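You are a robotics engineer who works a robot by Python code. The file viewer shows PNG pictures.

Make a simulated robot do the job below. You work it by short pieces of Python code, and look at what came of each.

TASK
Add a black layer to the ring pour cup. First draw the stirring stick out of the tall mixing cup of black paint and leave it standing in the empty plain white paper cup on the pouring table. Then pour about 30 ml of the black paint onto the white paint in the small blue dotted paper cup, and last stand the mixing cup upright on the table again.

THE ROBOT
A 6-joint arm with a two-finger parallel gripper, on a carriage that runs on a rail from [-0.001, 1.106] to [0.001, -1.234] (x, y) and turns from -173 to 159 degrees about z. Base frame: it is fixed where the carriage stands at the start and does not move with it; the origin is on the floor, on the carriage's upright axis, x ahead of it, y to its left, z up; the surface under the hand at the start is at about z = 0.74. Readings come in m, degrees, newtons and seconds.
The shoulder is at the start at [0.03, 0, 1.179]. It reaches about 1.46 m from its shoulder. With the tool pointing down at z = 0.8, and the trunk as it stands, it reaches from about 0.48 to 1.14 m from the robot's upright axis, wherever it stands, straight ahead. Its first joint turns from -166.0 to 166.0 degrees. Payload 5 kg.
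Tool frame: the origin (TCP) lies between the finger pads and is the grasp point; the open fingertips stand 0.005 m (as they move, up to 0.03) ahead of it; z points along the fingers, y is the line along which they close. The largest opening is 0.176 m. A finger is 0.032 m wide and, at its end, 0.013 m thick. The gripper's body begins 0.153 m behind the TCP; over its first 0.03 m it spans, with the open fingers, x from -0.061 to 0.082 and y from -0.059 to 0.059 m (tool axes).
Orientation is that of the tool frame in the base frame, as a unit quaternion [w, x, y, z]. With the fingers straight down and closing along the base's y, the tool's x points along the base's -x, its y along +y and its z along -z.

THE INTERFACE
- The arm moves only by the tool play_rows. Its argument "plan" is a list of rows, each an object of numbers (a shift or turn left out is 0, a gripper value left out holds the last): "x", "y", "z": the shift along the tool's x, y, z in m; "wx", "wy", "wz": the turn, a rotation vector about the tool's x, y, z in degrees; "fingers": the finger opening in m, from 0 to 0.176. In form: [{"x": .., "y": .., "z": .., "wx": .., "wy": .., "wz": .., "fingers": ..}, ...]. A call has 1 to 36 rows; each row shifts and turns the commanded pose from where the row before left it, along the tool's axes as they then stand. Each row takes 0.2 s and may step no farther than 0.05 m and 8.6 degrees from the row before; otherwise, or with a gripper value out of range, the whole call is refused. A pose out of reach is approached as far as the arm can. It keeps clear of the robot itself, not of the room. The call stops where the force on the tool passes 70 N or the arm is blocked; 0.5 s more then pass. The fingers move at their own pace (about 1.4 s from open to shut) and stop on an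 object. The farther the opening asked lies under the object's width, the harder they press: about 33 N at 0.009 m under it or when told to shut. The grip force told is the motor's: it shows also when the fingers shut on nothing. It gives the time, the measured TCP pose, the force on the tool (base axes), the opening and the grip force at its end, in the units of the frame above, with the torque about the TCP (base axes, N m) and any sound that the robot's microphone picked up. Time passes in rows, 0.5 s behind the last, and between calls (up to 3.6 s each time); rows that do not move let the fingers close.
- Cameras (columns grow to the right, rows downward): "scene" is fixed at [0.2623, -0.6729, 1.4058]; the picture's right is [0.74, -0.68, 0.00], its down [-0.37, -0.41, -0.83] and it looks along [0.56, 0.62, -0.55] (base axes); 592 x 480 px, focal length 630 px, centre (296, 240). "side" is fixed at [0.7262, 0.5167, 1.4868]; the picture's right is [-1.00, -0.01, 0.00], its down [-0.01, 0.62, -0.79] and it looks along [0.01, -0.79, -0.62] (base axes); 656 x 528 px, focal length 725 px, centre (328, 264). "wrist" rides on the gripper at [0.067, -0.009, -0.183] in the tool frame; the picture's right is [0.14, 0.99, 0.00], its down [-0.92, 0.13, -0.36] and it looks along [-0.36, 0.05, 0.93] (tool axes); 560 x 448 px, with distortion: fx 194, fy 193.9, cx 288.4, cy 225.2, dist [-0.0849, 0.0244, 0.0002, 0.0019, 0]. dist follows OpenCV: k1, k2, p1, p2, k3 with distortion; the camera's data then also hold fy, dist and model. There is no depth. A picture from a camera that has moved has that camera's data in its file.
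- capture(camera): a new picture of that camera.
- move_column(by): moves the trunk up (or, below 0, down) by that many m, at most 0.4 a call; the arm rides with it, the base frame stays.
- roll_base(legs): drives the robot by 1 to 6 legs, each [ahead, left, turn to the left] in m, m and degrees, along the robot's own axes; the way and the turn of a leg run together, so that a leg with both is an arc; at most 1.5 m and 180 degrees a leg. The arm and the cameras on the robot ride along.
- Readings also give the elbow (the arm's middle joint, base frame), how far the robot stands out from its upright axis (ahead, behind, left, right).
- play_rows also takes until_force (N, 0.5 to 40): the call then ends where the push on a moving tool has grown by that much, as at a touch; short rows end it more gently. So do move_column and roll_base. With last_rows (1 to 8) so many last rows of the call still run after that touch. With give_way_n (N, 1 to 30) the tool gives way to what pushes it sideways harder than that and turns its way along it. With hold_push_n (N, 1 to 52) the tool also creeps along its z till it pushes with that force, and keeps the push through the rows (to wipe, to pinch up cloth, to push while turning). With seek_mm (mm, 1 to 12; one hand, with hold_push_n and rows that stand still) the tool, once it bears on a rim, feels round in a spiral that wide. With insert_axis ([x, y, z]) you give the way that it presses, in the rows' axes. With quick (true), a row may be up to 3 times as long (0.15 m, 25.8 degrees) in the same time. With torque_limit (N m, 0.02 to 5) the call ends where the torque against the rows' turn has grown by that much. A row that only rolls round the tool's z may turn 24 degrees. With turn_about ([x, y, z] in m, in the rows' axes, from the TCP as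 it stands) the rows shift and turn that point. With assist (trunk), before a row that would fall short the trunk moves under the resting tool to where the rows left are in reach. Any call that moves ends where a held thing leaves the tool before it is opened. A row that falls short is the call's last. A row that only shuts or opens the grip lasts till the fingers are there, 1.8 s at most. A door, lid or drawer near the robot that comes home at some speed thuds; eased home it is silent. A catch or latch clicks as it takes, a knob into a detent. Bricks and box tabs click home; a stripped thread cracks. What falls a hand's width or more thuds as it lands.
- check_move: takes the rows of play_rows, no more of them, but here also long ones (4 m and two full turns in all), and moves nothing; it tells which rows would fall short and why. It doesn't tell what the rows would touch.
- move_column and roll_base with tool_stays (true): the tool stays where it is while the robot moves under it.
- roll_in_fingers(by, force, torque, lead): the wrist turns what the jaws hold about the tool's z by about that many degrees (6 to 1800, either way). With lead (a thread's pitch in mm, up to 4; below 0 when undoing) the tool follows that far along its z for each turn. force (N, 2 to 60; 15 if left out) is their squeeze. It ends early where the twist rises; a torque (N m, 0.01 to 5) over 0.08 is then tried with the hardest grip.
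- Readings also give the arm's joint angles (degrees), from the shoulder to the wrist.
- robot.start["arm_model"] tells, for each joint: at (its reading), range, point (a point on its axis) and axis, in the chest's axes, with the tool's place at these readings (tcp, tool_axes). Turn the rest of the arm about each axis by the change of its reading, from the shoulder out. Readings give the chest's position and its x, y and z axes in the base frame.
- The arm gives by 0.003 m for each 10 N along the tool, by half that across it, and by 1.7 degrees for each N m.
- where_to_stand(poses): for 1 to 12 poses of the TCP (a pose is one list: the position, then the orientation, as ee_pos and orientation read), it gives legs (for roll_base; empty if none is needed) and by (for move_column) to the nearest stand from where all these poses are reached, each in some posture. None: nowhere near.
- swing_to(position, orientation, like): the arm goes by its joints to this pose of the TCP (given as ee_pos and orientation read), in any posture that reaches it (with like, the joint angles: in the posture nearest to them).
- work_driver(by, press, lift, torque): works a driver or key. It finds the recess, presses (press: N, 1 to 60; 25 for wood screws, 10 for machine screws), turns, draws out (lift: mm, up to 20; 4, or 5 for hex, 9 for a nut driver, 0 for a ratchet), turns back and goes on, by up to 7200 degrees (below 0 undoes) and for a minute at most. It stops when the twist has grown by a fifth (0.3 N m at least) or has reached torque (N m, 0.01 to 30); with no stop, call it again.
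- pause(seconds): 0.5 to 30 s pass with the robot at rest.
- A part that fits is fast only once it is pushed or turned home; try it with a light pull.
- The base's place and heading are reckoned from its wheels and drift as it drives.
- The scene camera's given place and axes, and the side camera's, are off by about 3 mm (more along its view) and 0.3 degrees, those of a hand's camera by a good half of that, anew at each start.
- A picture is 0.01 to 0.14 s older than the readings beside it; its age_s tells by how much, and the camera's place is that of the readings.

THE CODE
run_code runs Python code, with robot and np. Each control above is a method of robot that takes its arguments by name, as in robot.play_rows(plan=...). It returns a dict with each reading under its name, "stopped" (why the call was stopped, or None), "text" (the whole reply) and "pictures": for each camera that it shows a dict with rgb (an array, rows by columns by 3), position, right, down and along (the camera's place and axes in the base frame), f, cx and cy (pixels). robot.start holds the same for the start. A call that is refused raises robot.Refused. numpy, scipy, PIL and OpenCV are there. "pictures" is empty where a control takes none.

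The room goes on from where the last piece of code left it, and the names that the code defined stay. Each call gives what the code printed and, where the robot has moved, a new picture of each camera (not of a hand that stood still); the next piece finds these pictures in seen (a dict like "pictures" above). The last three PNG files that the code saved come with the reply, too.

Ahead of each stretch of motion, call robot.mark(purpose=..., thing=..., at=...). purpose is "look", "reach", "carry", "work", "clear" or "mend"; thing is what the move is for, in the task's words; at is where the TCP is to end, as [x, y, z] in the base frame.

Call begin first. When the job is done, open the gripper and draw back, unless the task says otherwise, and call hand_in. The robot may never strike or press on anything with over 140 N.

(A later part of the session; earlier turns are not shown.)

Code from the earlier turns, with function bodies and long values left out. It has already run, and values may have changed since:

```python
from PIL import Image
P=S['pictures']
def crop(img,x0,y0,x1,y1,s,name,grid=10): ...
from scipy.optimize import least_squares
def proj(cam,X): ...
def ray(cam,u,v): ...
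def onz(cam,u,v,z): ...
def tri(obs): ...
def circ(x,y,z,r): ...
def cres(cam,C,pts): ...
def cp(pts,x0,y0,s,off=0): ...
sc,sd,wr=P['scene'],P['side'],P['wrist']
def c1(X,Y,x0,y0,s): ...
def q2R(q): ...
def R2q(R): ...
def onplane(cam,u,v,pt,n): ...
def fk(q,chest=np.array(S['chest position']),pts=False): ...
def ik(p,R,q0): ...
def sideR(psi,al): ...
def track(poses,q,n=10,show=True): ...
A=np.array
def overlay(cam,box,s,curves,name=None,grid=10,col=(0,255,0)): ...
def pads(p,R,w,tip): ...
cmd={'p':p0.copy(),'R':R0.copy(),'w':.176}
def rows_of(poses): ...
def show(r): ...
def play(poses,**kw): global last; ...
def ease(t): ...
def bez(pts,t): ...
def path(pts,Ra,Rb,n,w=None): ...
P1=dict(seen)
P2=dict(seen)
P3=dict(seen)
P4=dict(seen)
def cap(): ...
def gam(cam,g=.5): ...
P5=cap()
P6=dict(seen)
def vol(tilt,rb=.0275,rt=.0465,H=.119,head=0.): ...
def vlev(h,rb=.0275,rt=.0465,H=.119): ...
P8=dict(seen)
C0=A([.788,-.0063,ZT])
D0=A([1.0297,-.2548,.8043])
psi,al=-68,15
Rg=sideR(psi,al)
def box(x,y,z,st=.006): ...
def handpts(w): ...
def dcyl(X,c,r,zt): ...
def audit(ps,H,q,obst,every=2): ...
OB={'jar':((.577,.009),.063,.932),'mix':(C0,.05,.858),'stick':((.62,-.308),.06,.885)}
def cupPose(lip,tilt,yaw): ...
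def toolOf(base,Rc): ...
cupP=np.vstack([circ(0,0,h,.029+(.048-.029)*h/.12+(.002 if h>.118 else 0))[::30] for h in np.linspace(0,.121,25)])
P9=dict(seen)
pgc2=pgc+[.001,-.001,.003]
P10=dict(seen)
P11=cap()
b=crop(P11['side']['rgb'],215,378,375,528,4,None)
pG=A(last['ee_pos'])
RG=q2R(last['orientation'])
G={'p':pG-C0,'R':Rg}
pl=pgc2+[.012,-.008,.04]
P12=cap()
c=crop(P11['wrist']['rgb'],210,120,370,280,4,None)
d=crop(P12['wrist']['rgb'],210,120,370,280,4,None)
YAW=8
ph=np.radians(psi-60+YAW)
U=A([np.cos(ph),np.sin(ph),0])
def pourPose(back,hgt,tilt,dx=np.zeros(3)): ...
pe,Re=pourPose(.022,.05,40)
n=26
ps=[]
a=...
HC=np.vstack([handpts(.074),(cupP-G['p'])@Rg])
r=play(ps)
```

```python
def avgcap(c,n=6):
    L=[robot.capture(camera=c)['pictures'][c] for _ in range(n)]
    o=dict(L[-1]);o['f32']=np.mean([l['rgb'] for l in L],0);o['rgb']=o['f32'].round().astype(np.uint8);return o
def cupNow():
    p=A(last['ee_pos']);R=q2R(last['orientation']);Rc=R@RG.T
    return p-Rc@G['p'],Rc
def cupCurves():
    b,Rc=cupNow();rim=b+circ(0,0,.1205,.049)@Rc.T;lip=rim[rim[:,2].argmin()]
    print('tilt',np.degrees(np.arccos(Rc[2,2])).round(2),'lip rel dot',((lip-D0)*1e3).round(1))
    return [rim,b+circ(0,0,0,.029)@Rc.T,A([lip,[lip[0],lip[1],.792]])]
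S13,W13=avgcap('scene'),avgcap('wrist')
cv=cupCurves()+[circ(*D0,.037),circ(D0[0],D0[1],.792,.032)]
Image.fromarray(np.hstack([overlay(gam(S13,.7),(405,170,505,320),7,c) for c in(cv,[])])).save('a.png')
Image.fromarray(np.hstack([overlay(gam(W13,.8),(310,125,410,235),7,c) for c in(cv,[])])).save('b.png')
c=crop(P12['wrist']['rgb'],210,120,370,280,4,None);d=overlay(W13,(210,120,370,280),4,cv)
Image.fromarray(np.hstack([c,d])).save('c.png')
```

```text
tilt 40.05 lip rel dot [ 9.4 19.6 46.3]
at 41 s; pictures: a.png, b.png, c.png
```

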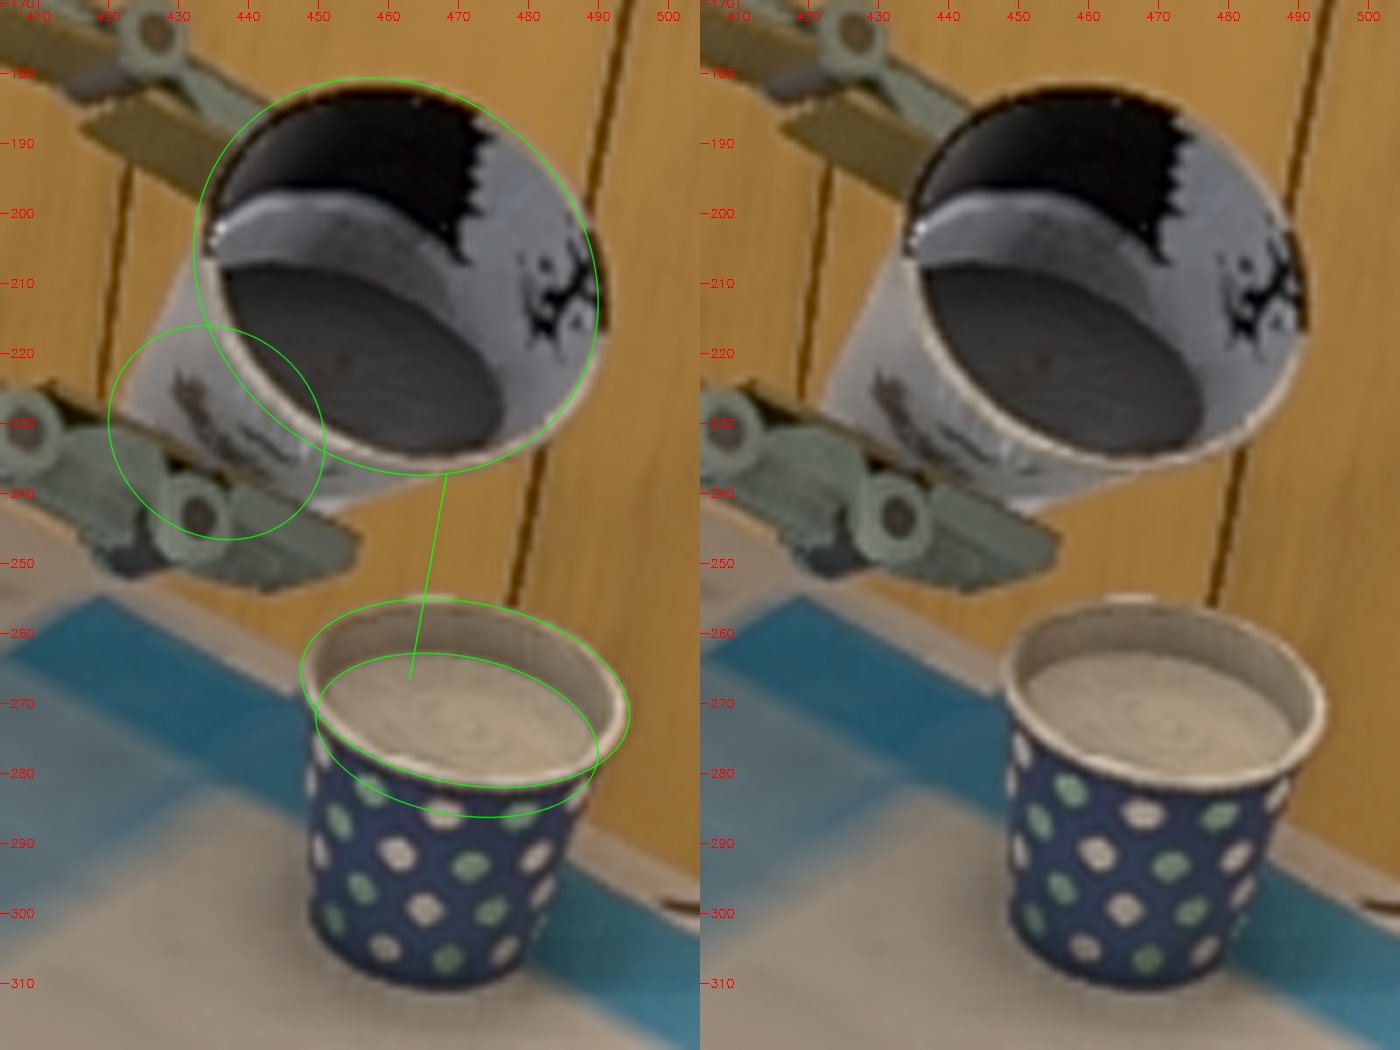

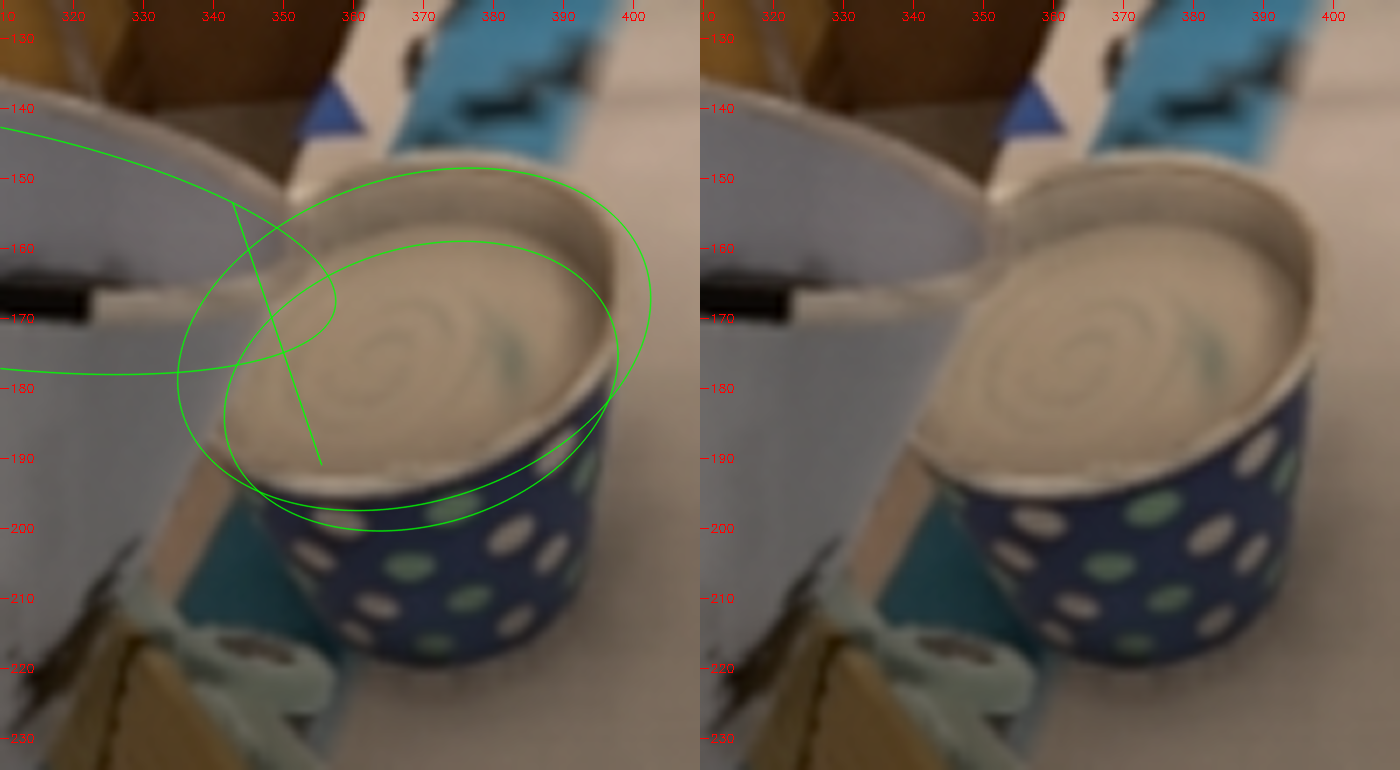

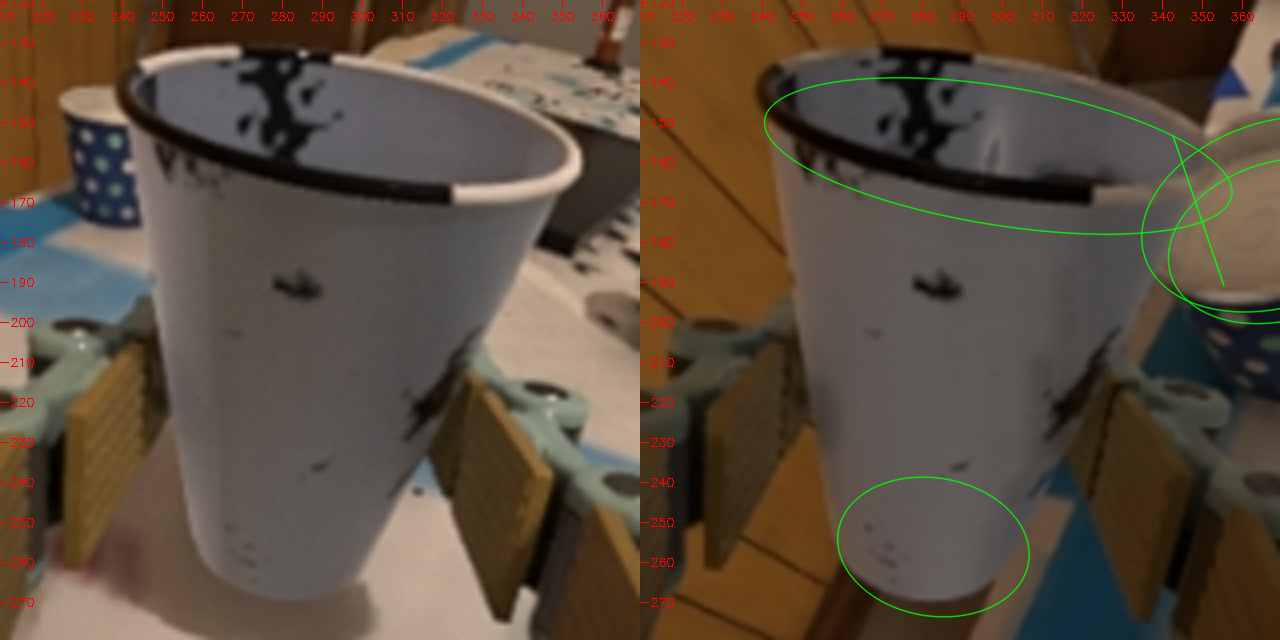

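```python
from scipy.ndimage import map_coordinates
b,Rc=cupNow()
RB,RT,HH=.0268,.0468,.119
def surf(b,Rc,z):
    lo=b+circ(0,0,.0025,RB)@Rc.T;hi=b+circ(0,0,.0025+HH,RT)@Rc.T
    t=(z-lo[:,2])/(hi[:,2]-lo[:,2]);return lo+(hi-lo)*t[:,None],hi[:,2].min()
pts=cp([(925,268),(970,261),(1030,265),(1100,287),(1160,327),(1195,372),(1203,405),(1190,438),(1160,452)],405,170,7,700)-[1.3,0]
r=least_squares(lambda p:cres(S13,surf(b,Rc,p[0])[0],pts),[.84],diff_step=1e-4);zl=surf(b,Rc,r.x[0])[1]
V0=vol(40.05,RB,RT,HH,r.x[0]-zl);print(r.x,zl,r.fun.round(1),V0, vlev(.066,RB,RT,HH))
print([(t,round(vol(t,RB,RT,HH))) for t in range(48,60)])
# gauge: edges along the far wall of the dotted cup
def rdot(z): return .0255+(z-.7375)*(.0342-.0255)/(.8045-.7375)
def profile(cam,img,az,zs,c=D0):
    out=[]
    for z in zs:
        q=proj(cam,np.c_[c[0]+rdot(z)*np.cos(az),c[1]+rdot(z)*np.sin(az),np.full_like(az,z)])-.5
        out.append(map_coordinates(img,[q[:,1],q[:,0]],order=3).mean())
    return A(out)
zs=np.arange(.784,.812,.001);az=np.radians(np.linspace(0,57,25))
print(np.c_[zs*1e3,profile(S13,S13['f32'].mean(2),az,zs)].round(0).astype(int).tolist())
base=np.mean([Q['scene']['rgb'] for Q in(P,P1,P2,P3,P4,P5,P6,P8,P9,P10,P11,P12)],0)
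bsd=np.mean([Q['side']['rgb'] for Q in(P,P4,P5,P6,P8,P9,P10,P11,P12)],0)
c1_=dict(sc);c1_['rgb']=base.astype(np.uint8);c2_=dict(sd);c2_['rgb']=bsd.astype(np.uint8)
cv=[circ(D0[0],D0[1],.8043,.0342),circ(D0[0],D0[1],.7918,rdot(.7918))]
Image.fromarray(np.hstack([overlay(c1_,(442,248,502,293),12,cv),overlay(c2_,(90,283,150,328),12,cv)])).save('a.png')
```

```text
[0.84068378] 0.8527739098151669 [-0.3 -0.2  0.1  0.4  0.2  0.1 -0.  -0.4 -1.5] 219.64867515802928 219.0666172323002
[(48, 242), (49, 235), (50, 227), (51, 220), (52, 212), (53, 203), (54, 195), (55, 186), (56, 178), (57, 169), (58, 159), (59, 150)]
[[784, 101], [785, 100], [786, 99], [787, 98], [788, 98], [789, 98], [790, 93], [791, 80], [792, 63], [793, 54], [794, 54], [795, 58], [796, 60], [797, 62], [798, 64], [799, 66], [800, 68], [801, 70], [802, 67], [803, 65], [804, 74], [805, 91], [806, 99], [807, 90], [808, 76], [809, 72], [810, 74], [811, 74], [812, 74]]
at 41 s; pictures: a.png
```

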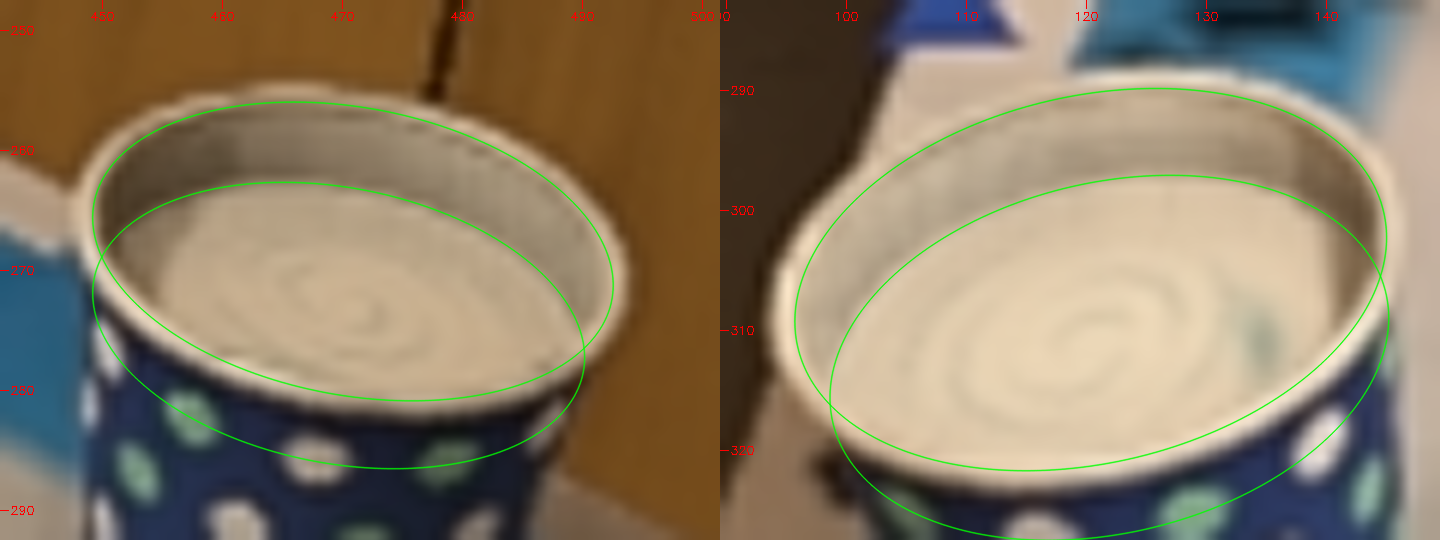

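```python
DX=A([0,0,0.])
ps=[]
for i in range(1,15):
    s=ease(min(1,i/8));t=40+13.5*np.interp(i,[0,1,2,4,6,8,11,14],[0,.05,.15,.42,.65,.8,.92,1])
    ps.append(pourPose(.022-.012*s,.05-.010*s,t,DX)+(None,))
print([int(1e3*dcyl(p+HC@R.T,D0,.0372,.806)) for p,R,_ in ps])
robot.mark(purpose='work',thing='pour black paint into the small blue dotted paper cup',at=ps[-1][0].round(4).tolist())
r=play(ps);tilt=53.5
def shot(c):
    r=robot.capture(camera=c);return r['pictures'][c],r['text']
def view(s,w,name='a.png'):
    Image.fromarray(np.hstack([overlay(gam(s,.7),(420,190,505,300),8,[]),overlay(gam(w,.8),(310,120,405,230),8,[])])).save(name)
s,t1=shot('scene');w,t2=shot('wrist');print(t1,t2);view(s,w);cupCurves()
print(np.c_[zs*1e3,profile(s,s['rgb'].mean(2),az,zs)].round(0).astype(int).tolist())
```

```text
[16, 16, 16, 15, 14, 13, 13, 13, 14, 14, 14, 15, 15, 15]
{'stopped': None, 'time_s': 44.6, 'ee_pos': [1.0705, -0.1687, 0.8456], 'orientation': [0.085, -0.614, 0.629, -0.469], 'ft_force': [-0.3, -0.6, -2.1], 'ft_torque': [0.04, 0.01, 0.0], 'grip_width': 0.0721, 'grasp_force': 10.8, 'joint angles': [0.5, 61.9, 0.0, 95.9, -131.9, 40.3, 36.3]}
err mm [-2.1  1.  -0.4] deg [ 0.15  0.18 -0.02]
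taken taken
tilt 53.61 lip rel dot [ 3.   9.4 38.3]
[[784, 97], [785, 99], [786, 99], [787, 99], [788, 101], [789, 103], [790, 92], [791, 69], [792, 51], [793, 46], [794, 49], [795, 52], [796, 54], [797, 56], [798, 58], [799, 60], [800, 63], [801, 64], [802, 61], [803, 59], [804, 67], [805, 82], [806, 92], [807, 85], [808, 76], [809, 73], [810, 74], [811, 74], [812, 74]]
at 45 s; pictures: scene, wrist, side, a.png
```

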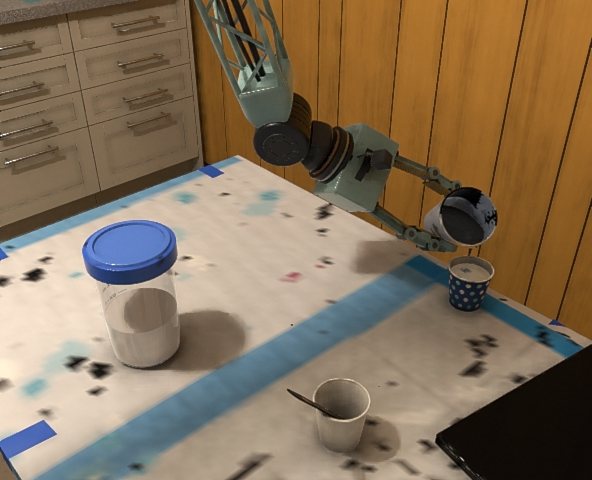

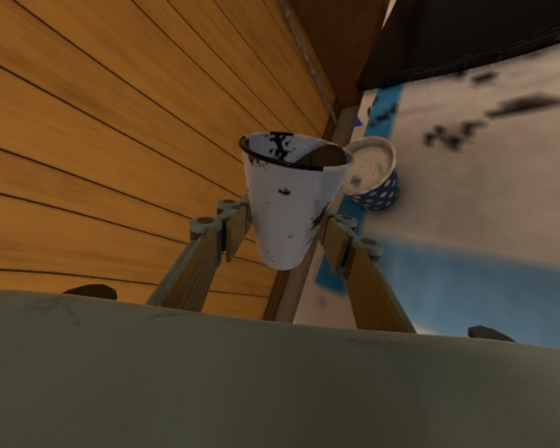

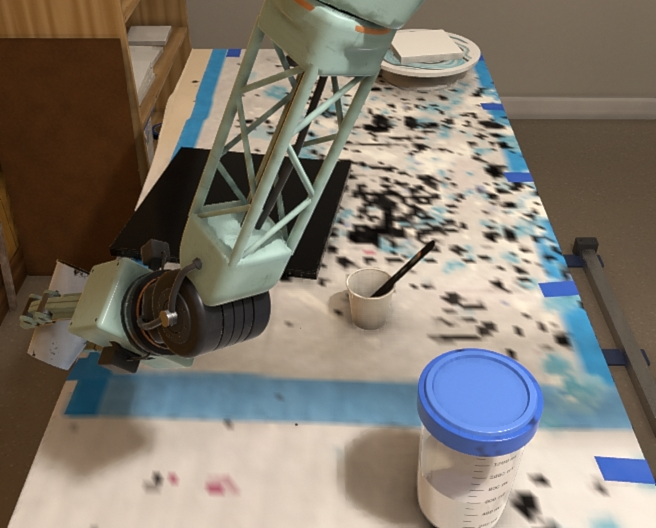

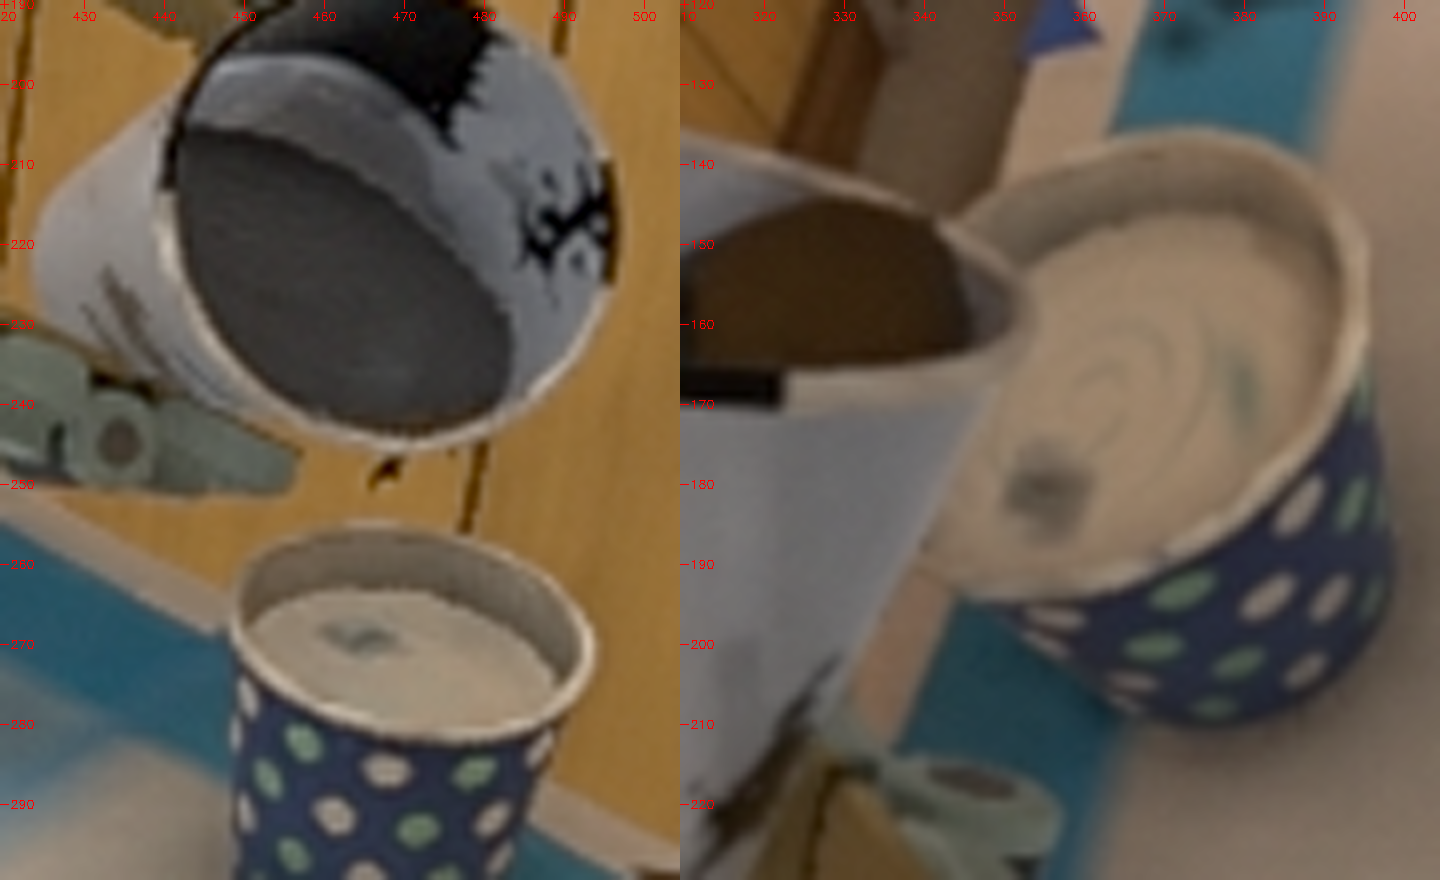

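```python
S14,W14=s,w
s0,_=shot('scene')
ps=[pourPose(.010-.006*ease(i/5),.04,53.5+1.5*ease(i/5))+(None,) for i in range(1,6)]
print([int(1e3*dcyl(p+HC@R.T,D0,.0372,.806)) for p,R,_ in ps])
r=play(ps);tilt=55
s,_=shot('scene');w,_=shot('wrist');view(s,w);cupCurves()
for x in(s0,s):print(profile(x,x['rgb'].mean(2),az,zs).round(0).astype(int).tolist())
overlay(gam(s0,.7),(420,190,505,300),8,[],'b.png');
```

```text
[15, 13, 12, 11, 10]
{'stopped': None, 'time_s': 49.5, 'ee_pos': [1.0683, -0.1733, 0.8465], 'orientation': [0.095, -0.61, 0.632, -0.468], 'ft_force': [-1.5, -0.4, -2.3], 'ft_torque': [0.03, 0.0, 0.02], 'grip_width': 0.0721, 'grasp_force': 10.3, 'joint angles': [1.1, 61.7, 0.0, 96.8, -134.3, 40.4, 39.3]}
err mm [-1.2  1.7 -1.7] deg [-0.18  0.09  0.03]
tilt 54.88 lip rel dot [ 0.8  4.9 37.3]
[103, 105, 106, 105, 101, 100, 102, 104, 99, 83, 63, 50, 50, 54, 56, 56, 59, 61, 58, 56, 64, 81, 90, 85, 76, 73, 73, 72, 72]
[101, 98, 97, 94, 93, 95, 100, 103, 98, 80, 58, 44, 42, 45, 47, 48, 51, 52, 49, 46, 52, 67, 77, 75, 70, 70, 71, 69, 66]
at 50 s; pictures: scene, wrist, side, a.png, b.png
```

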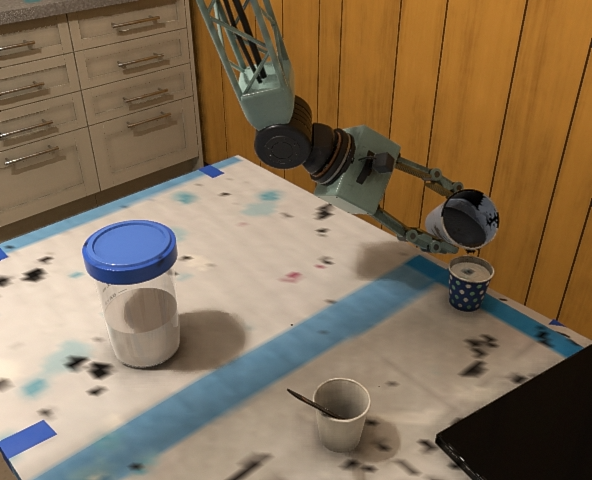

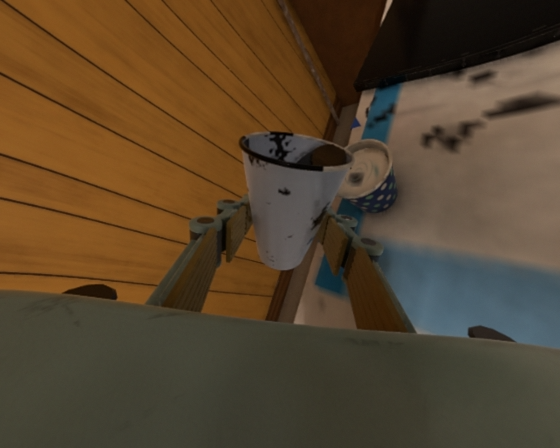

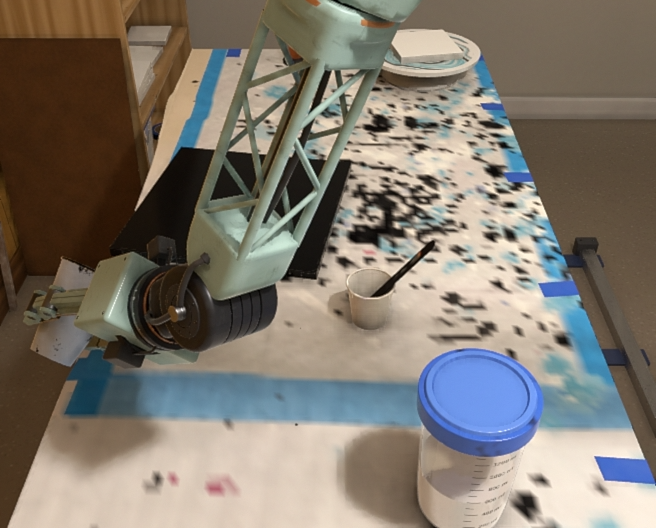

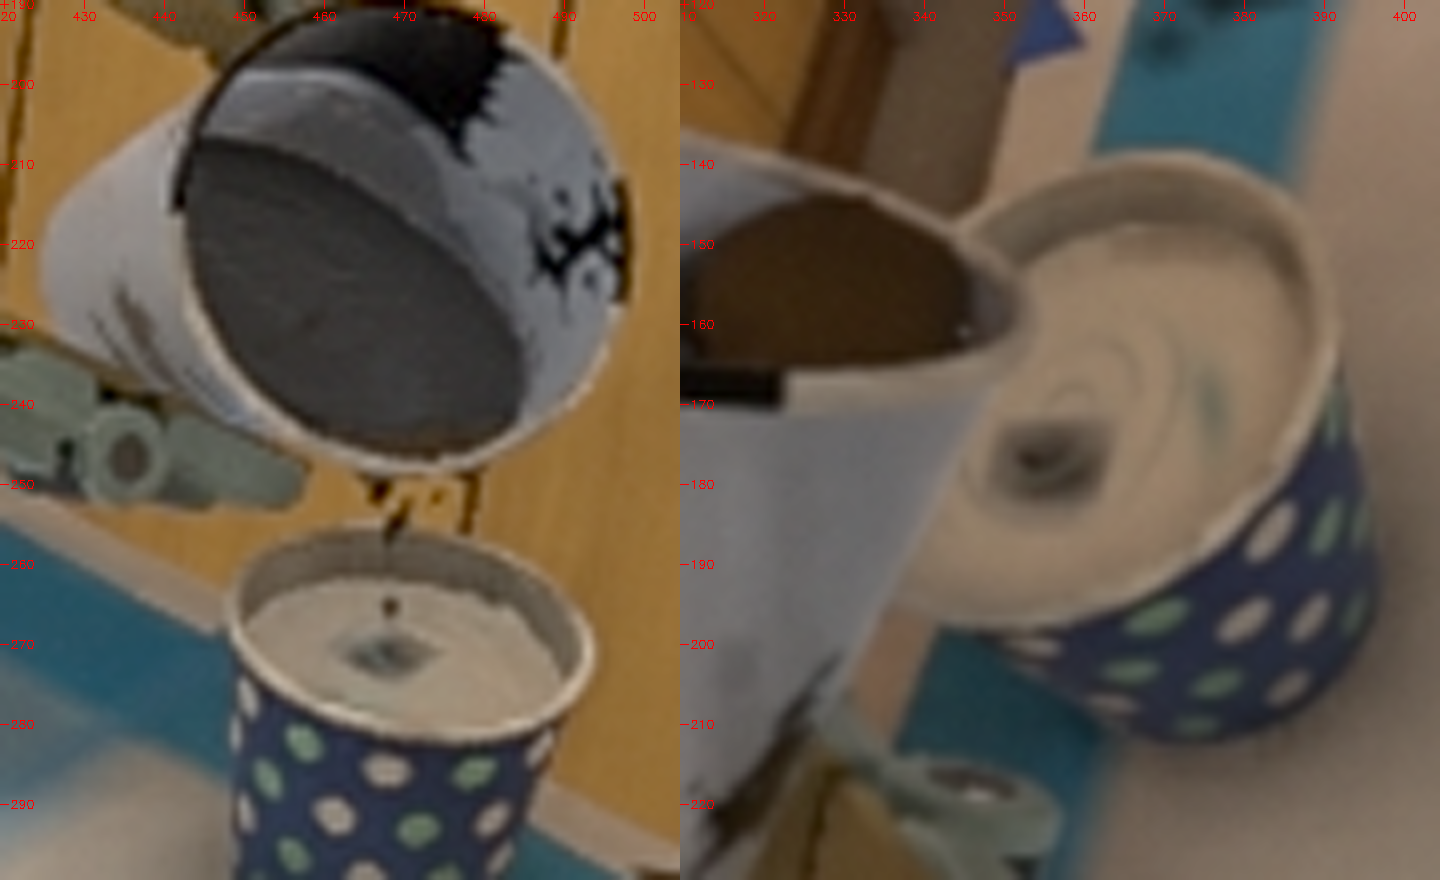

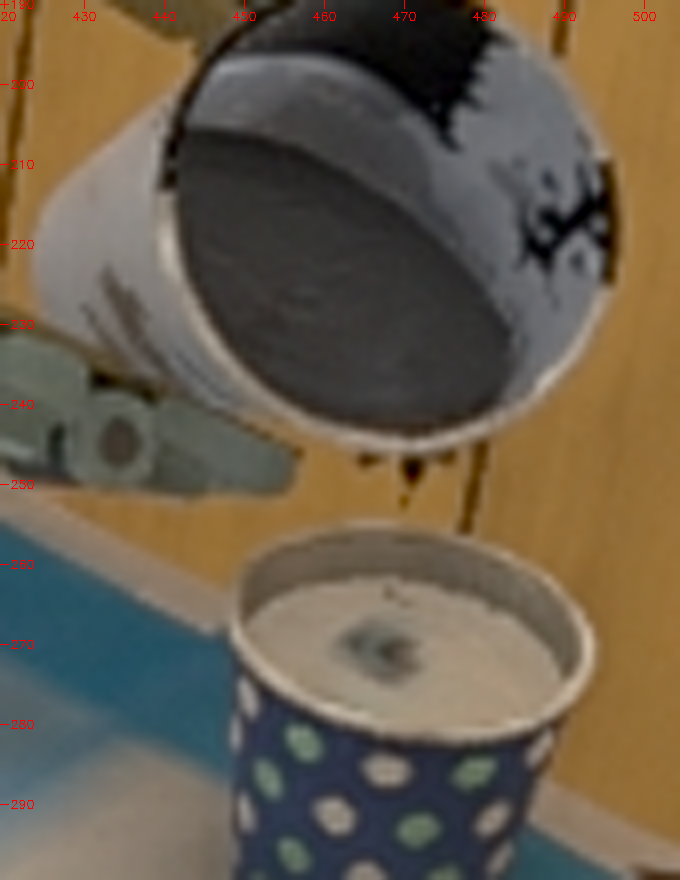

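```python
zf=np.arange(.786,.8045,.00025)
def gauge(s):
    img=s['rgb'].astype(float).mean(2);out=[]
    for a0,a1 in((-10,10),(10,30),(30,50),(50,70)):
        pr=profile2(s,img,np.radians(np.linspace(a0,a1,10)),zf);g=-np.gradient(pr);i=g.argmax()
        sl=slice(max(0,i-7),i+8);wt=np.clip(g[sl],0,None);out.append((zf[sl]*wt).sum()/wt.sum())
    return A(out)
def profile2(cam,img,az,zs):
    Z,Az=np.meshgrid(zs,az,indexing='ij');r=rdot(Z)
    q=proj(cam,np.c_[(D0[0]+r*np.cos(Az)).ravel(),(D0[1]+r*np.sin(Az)).ravel(),Z.ravel()])-.5
    return map_coordinates(img,[q[:,1],q[:,0]],order=3).reshape(Z.shape).mean(1)
g0=gauge(S13);print('base',(g0*1e3).round(1))
def ml(s):
    g=gauge(s);return np.pi*rdot((g+g0)/2)**2*(g-g0)*1e6
def tipback():
    global tilt
    ps=[pourPose(.004+.004*ease(i/5),.04+.006*ease(i/5),tilt+(46-tilt)*ease(i/5))+(None,) for i in range(1,6)]
    play(ps);tilt=46
log=[];s,_=shot('scene');v=ml(s);print('now',v.round(1));log.append(s)
for k in range(5):
    if np.median(v)>=28.5: tipback();break
    r=robot.pause(seconds=.6);s,_=shot('scene');v=ml(s);log.append(s);print(r['time_s'],v.round(1),r.get('mean force'))
w,_=shot('wrist');view(s,w)
```

```text
base [791.2 791.4 791.3 791.3]
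now [14.  11.6 18.7 -0.2]
53.9 [14.1 13.7  1.9 36.3] [-0.28, -0.04, -2.5]
54.6 [15.4  7.  37.7 36.1] [-0.19, 0.2, -2.44]
55.3 [17.7  4.9 35.7 36.4] [0.1, -0.05, -2.53]
56.0 [26.6  5.  36.8 35.4] [0.01, 0.18, -2.3]
{'stopped': None, 'time_s': 57.5, 'ee_pos': [1.0704, -0.1709, 0.8399], 'orientation': [-0.03, 0.633, -0.602, 0.485], 'ft_force': [-0.2, 0.1, -1.6], 'ft_torque': [0.01, -0.07, 0.01], 'grip_width': 0.0721, 'grasp_force': 10.2, 'joint angles': [-0.8, 63.2, 0.0, 94.1, -125.1, 42.8, 25.2]}
err mm [-0.9  1.  -1. ] deg [-0.02  0.04  0.12]
at 58 s; pictures: scene, wrist, side, a.png
```

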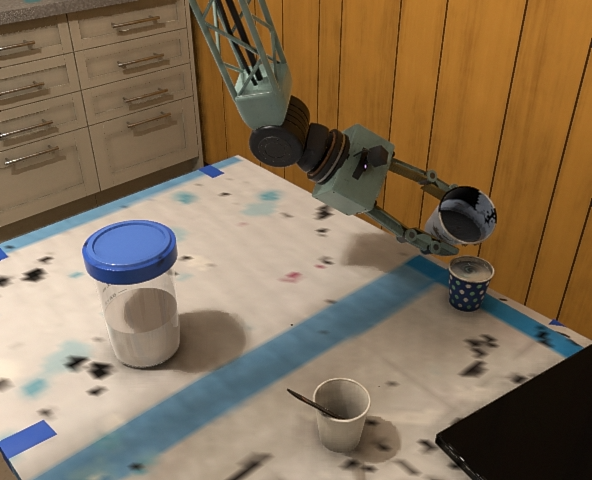

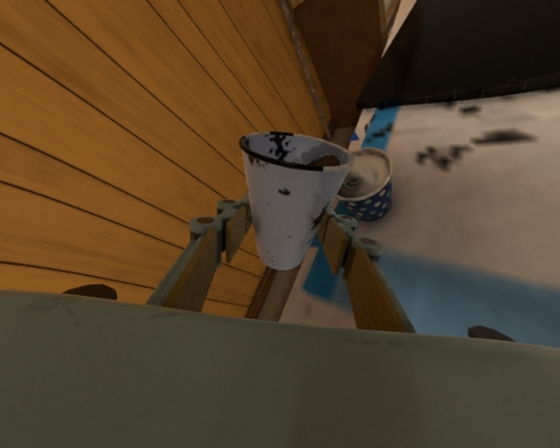

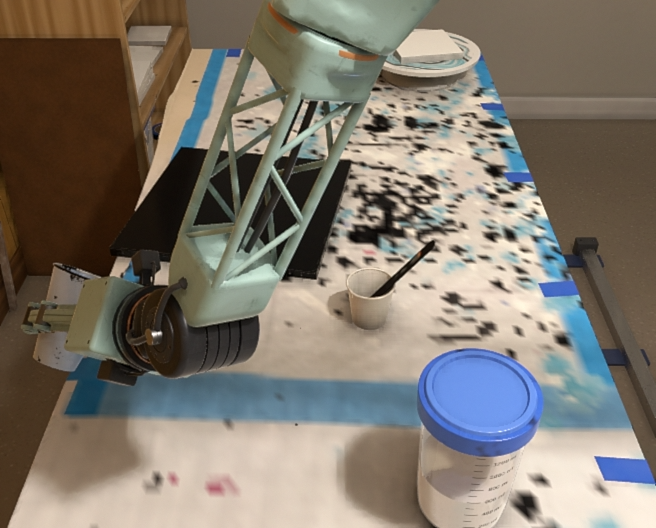

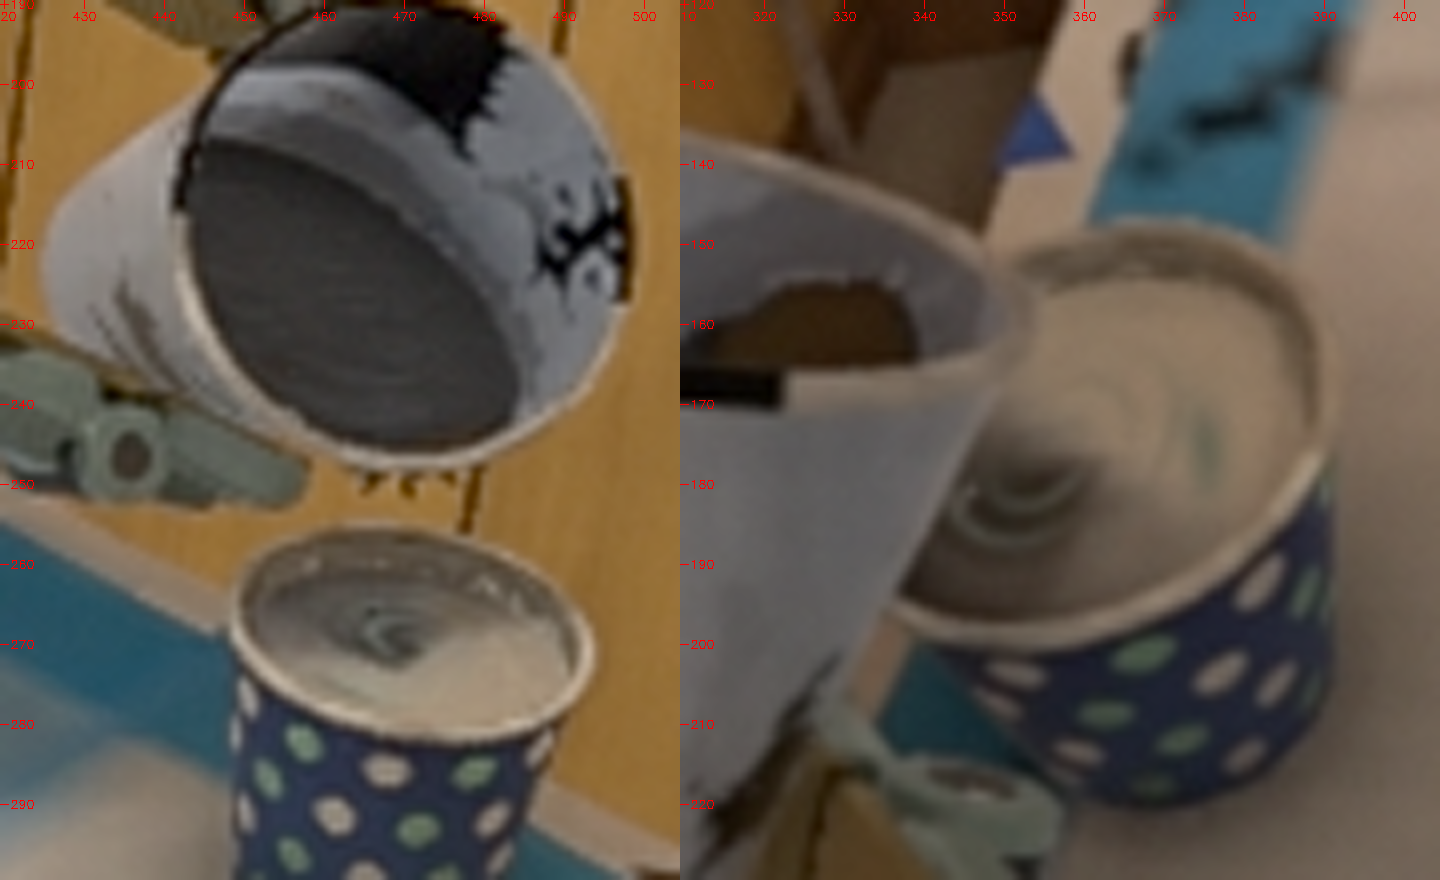

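```python
S15,W15=avgcap('scene',4),avgcap('wrist',4)
Image.fromarray(np.hstack([overlay(gam(x,.7),(442,248,502,293),12,[]) for x in(S13,S15)])).save('a.png')
Image.fromarray(np.hstack([overlay(gam(x,.7),(330,138,402,208),10,[]) for x in(W13,W15)])).save('b.png')
cv=cupCurves();b15,Rc15=cupNow()
overlay(gam(S15,.7),(420,180,505,255),11,[],'c.png');
```

```text
tilt 46.04 lip rel dot [ 3.1  7.5 43.9]
at 61 s; pictures: a.png, b.png, c.png
```

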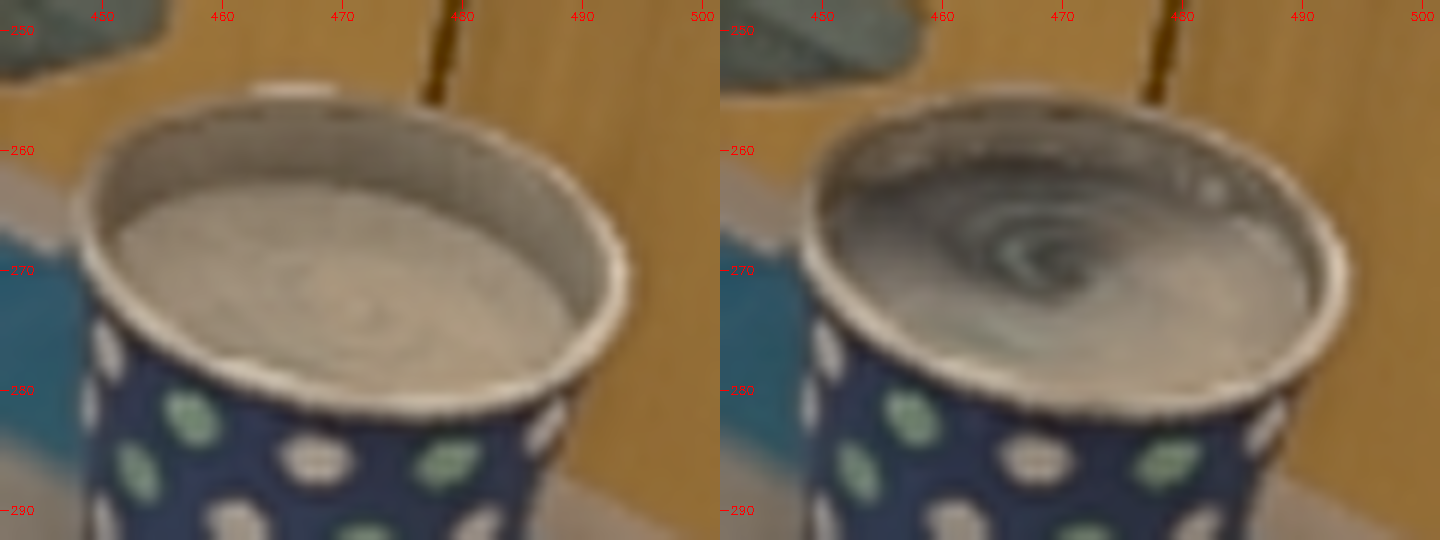

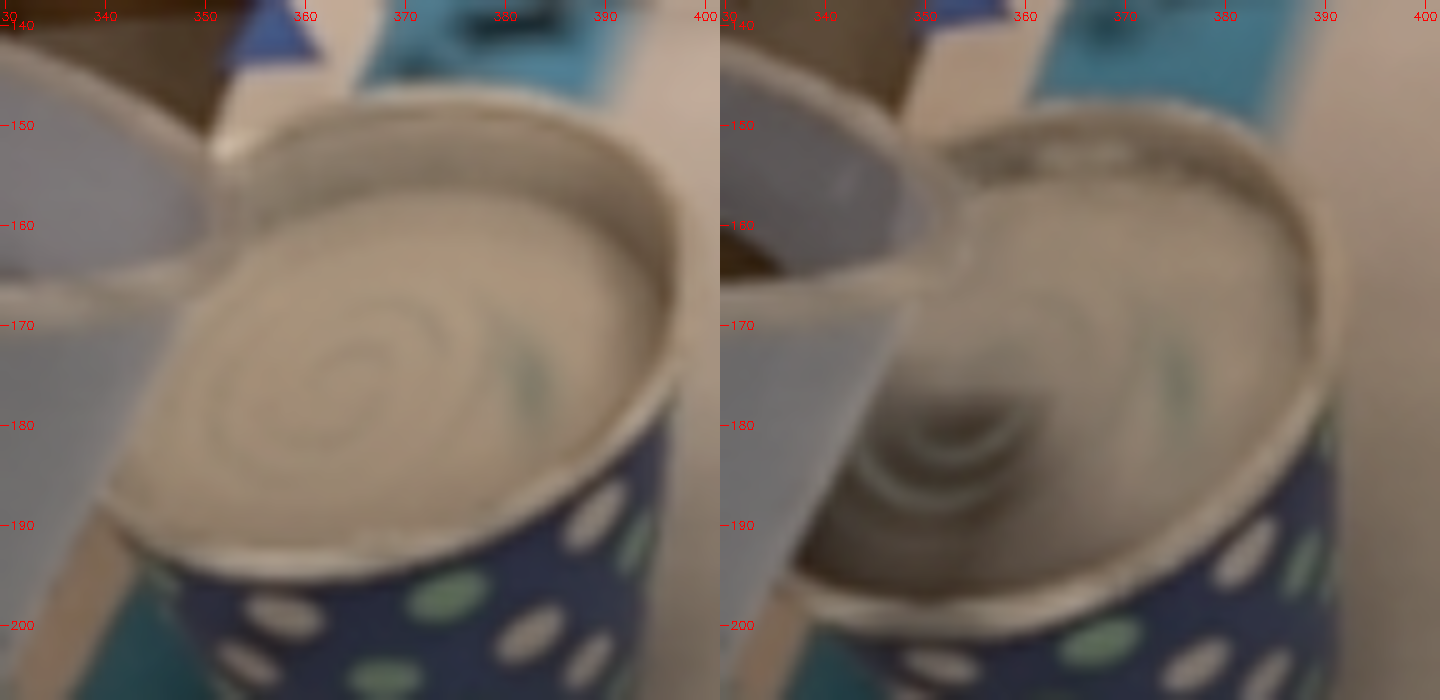

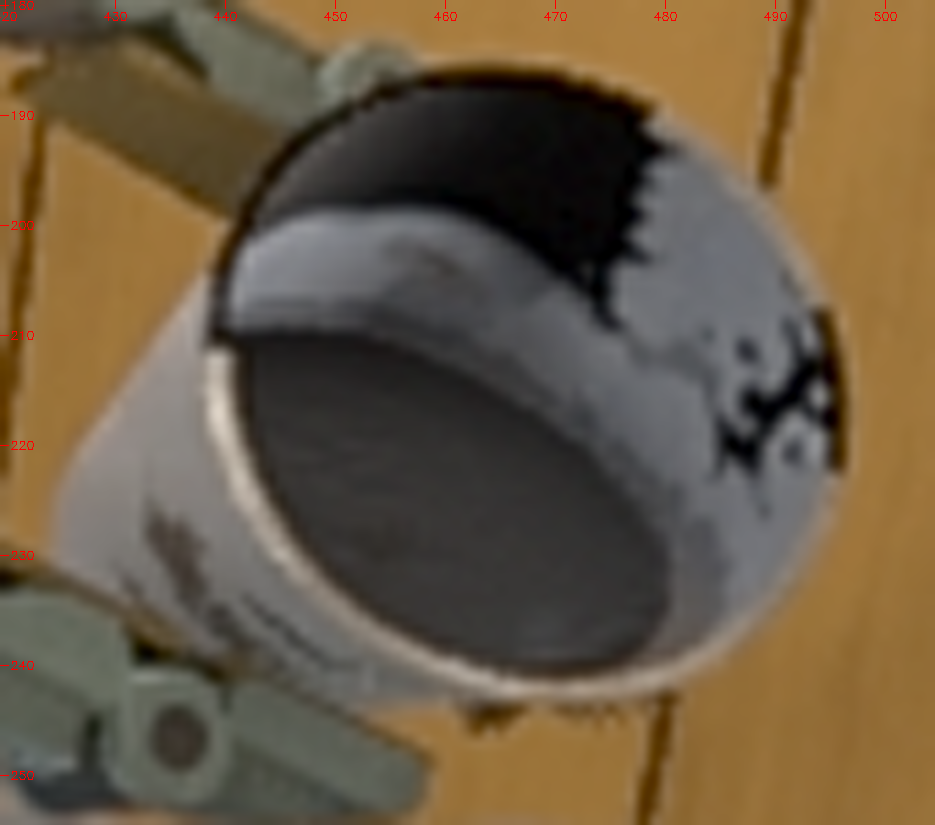

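```python
pts=cp([(240,332),(300,331),(370,340),(450,368),(530,408),(600,460),(650,520),(670,580),(660,630),(620,662)],420,180,11)-[1.3,0]
r=least_squares(lambda p:cres(S15,surf(b15,Rc15,p[0])[0],pts),[.84],diff_step=1e-4);zl=surf(b15,Rc15,r.x[0])[1]
V1=vol(46.04,RB,RT,HH,r.x[0]-zl);print(r.x,zl,r.fun.round(1),V1,V0-V1)
o=dict(gam(S15,.7));o['cx']=S15['cx']+1.3
a=overlay(o,(425,180,505,255),9,[surf(b15,Rc15,r.x[0])[0],b15+circ(0,0,.1205,.049)@Rc15.T])
o=dict(gam(S13,.7));o['cx']=S15['cx']+1.3
c=overlay(o,(420,175,500,250),9,[surf(b,Rc,.84068)[0],b+circ(0,0,.1205,.049)@Rc.T])
Image.fromarray(np.hstack([c,a])).save('a.png')
# wrist: fit the cup's place by its rim, then the level
def wfit(W,rim,edges):
    r=least_squares(lambda p:cres(W,circ(p[0],p[1],p[2],.0355),rim),D0,diff_step=1e-4,x_scale=.01);c=r.x
    print('rim',c.round(4),r.fun.round(1))
    for e in edges:
        r=least_squares(lambda p:cres(W,circ(c[0],c[1],p[0],rdot(p[0]-c[2]+.8045)),e),[.795],diff_step=1e-4)
        print('  depth',((c[2]-r.x[0])*1e3).round(2),r.fun.round(1))
    return c
f=lambda p,o=0:cp(p,330,138,10,o)
ca=wfit(W13,f([(270,132),(350,103),(450,93),(550,101),(630,138),(678,200),(684,290),(655,385),(590,460),(500,522),(400,556),(290,566),(190,553),(120,515)]),[f([(280,232),(350,200),(440,186),(520,191),(590,228),(635,290)])])
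cb=wfit(W15,f([(970,135),(1040,110),(1120,102),(1200,112),(1280,155),(1325,230),(1328,320),(1300,410),(1240,495),(1150,570),(1050,607),(950,617),(850,605)],720),[f([(980,193),(1050,178),(1130,175),(1200,178),(1250,200),(1285,250),(1300,310)],720),f([(1050,148),(1120,143),(1175,160)],720)])
print('streak',onz(W13,*f([(527,380)])[0],ca[2]-.0135)-ca)
for d in(.0135,.010,.007,.004):print(d,onz(W15,*f([(1178,385)],720)[0],cb[2]-d)-cb)
Image.fromarray(np.vstack([np.hstack([overlay(gam(x,.7),(442,238,502,288),8,[]) for x in L]) for L in([s0]+log[:2],log[2:5])])).save('b.png')
```

```text
[0.84075308] 0.8504444744341787 [-1.1 -1.2 -1.  -1.  -0.6 -0.1  0.6  1.1  1.3  0.5] 192.13738626864756 27.511288889381717
rim [ 1.0311 -0.2542  0.8088] [-0.2  0.2  0.   0.5  0.5 -0.1 -1.1 -0.2  0.2  0.7  0.5  0.1  0.  -0.6]
  depth 12.91 [-0.4  0.3  0.5  0.8 -0.2 -1.7]
rim [ 1.0327 -0.2561  0.807 ] [-0.5  0.1  0.3  0.5  0.4 -0.3 -0.8 -0.3  0.3  1.   0.5 -0.3 -0.5]
  depth 8.65 [ 0.3 -0.1 -0.3  0.6  0.6 -0.9 -2.2]
  depth 4.84 [ 0.3  0.3 -0.7]
streak [-0.01740269 -0.00290375 -0.0135    ]
0.0135 [-0.01616724 -0.00513406 -0.0135    ]
0.01 [-0.01751326 -0.0025435  -0.01      ]
0.007 [-0.01866699 -0.00032302 -0.007     ]
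0.004 [-0.01982072  0.00189746 -0.004     ]
at 61 s; pictures: a.png, b.png
```

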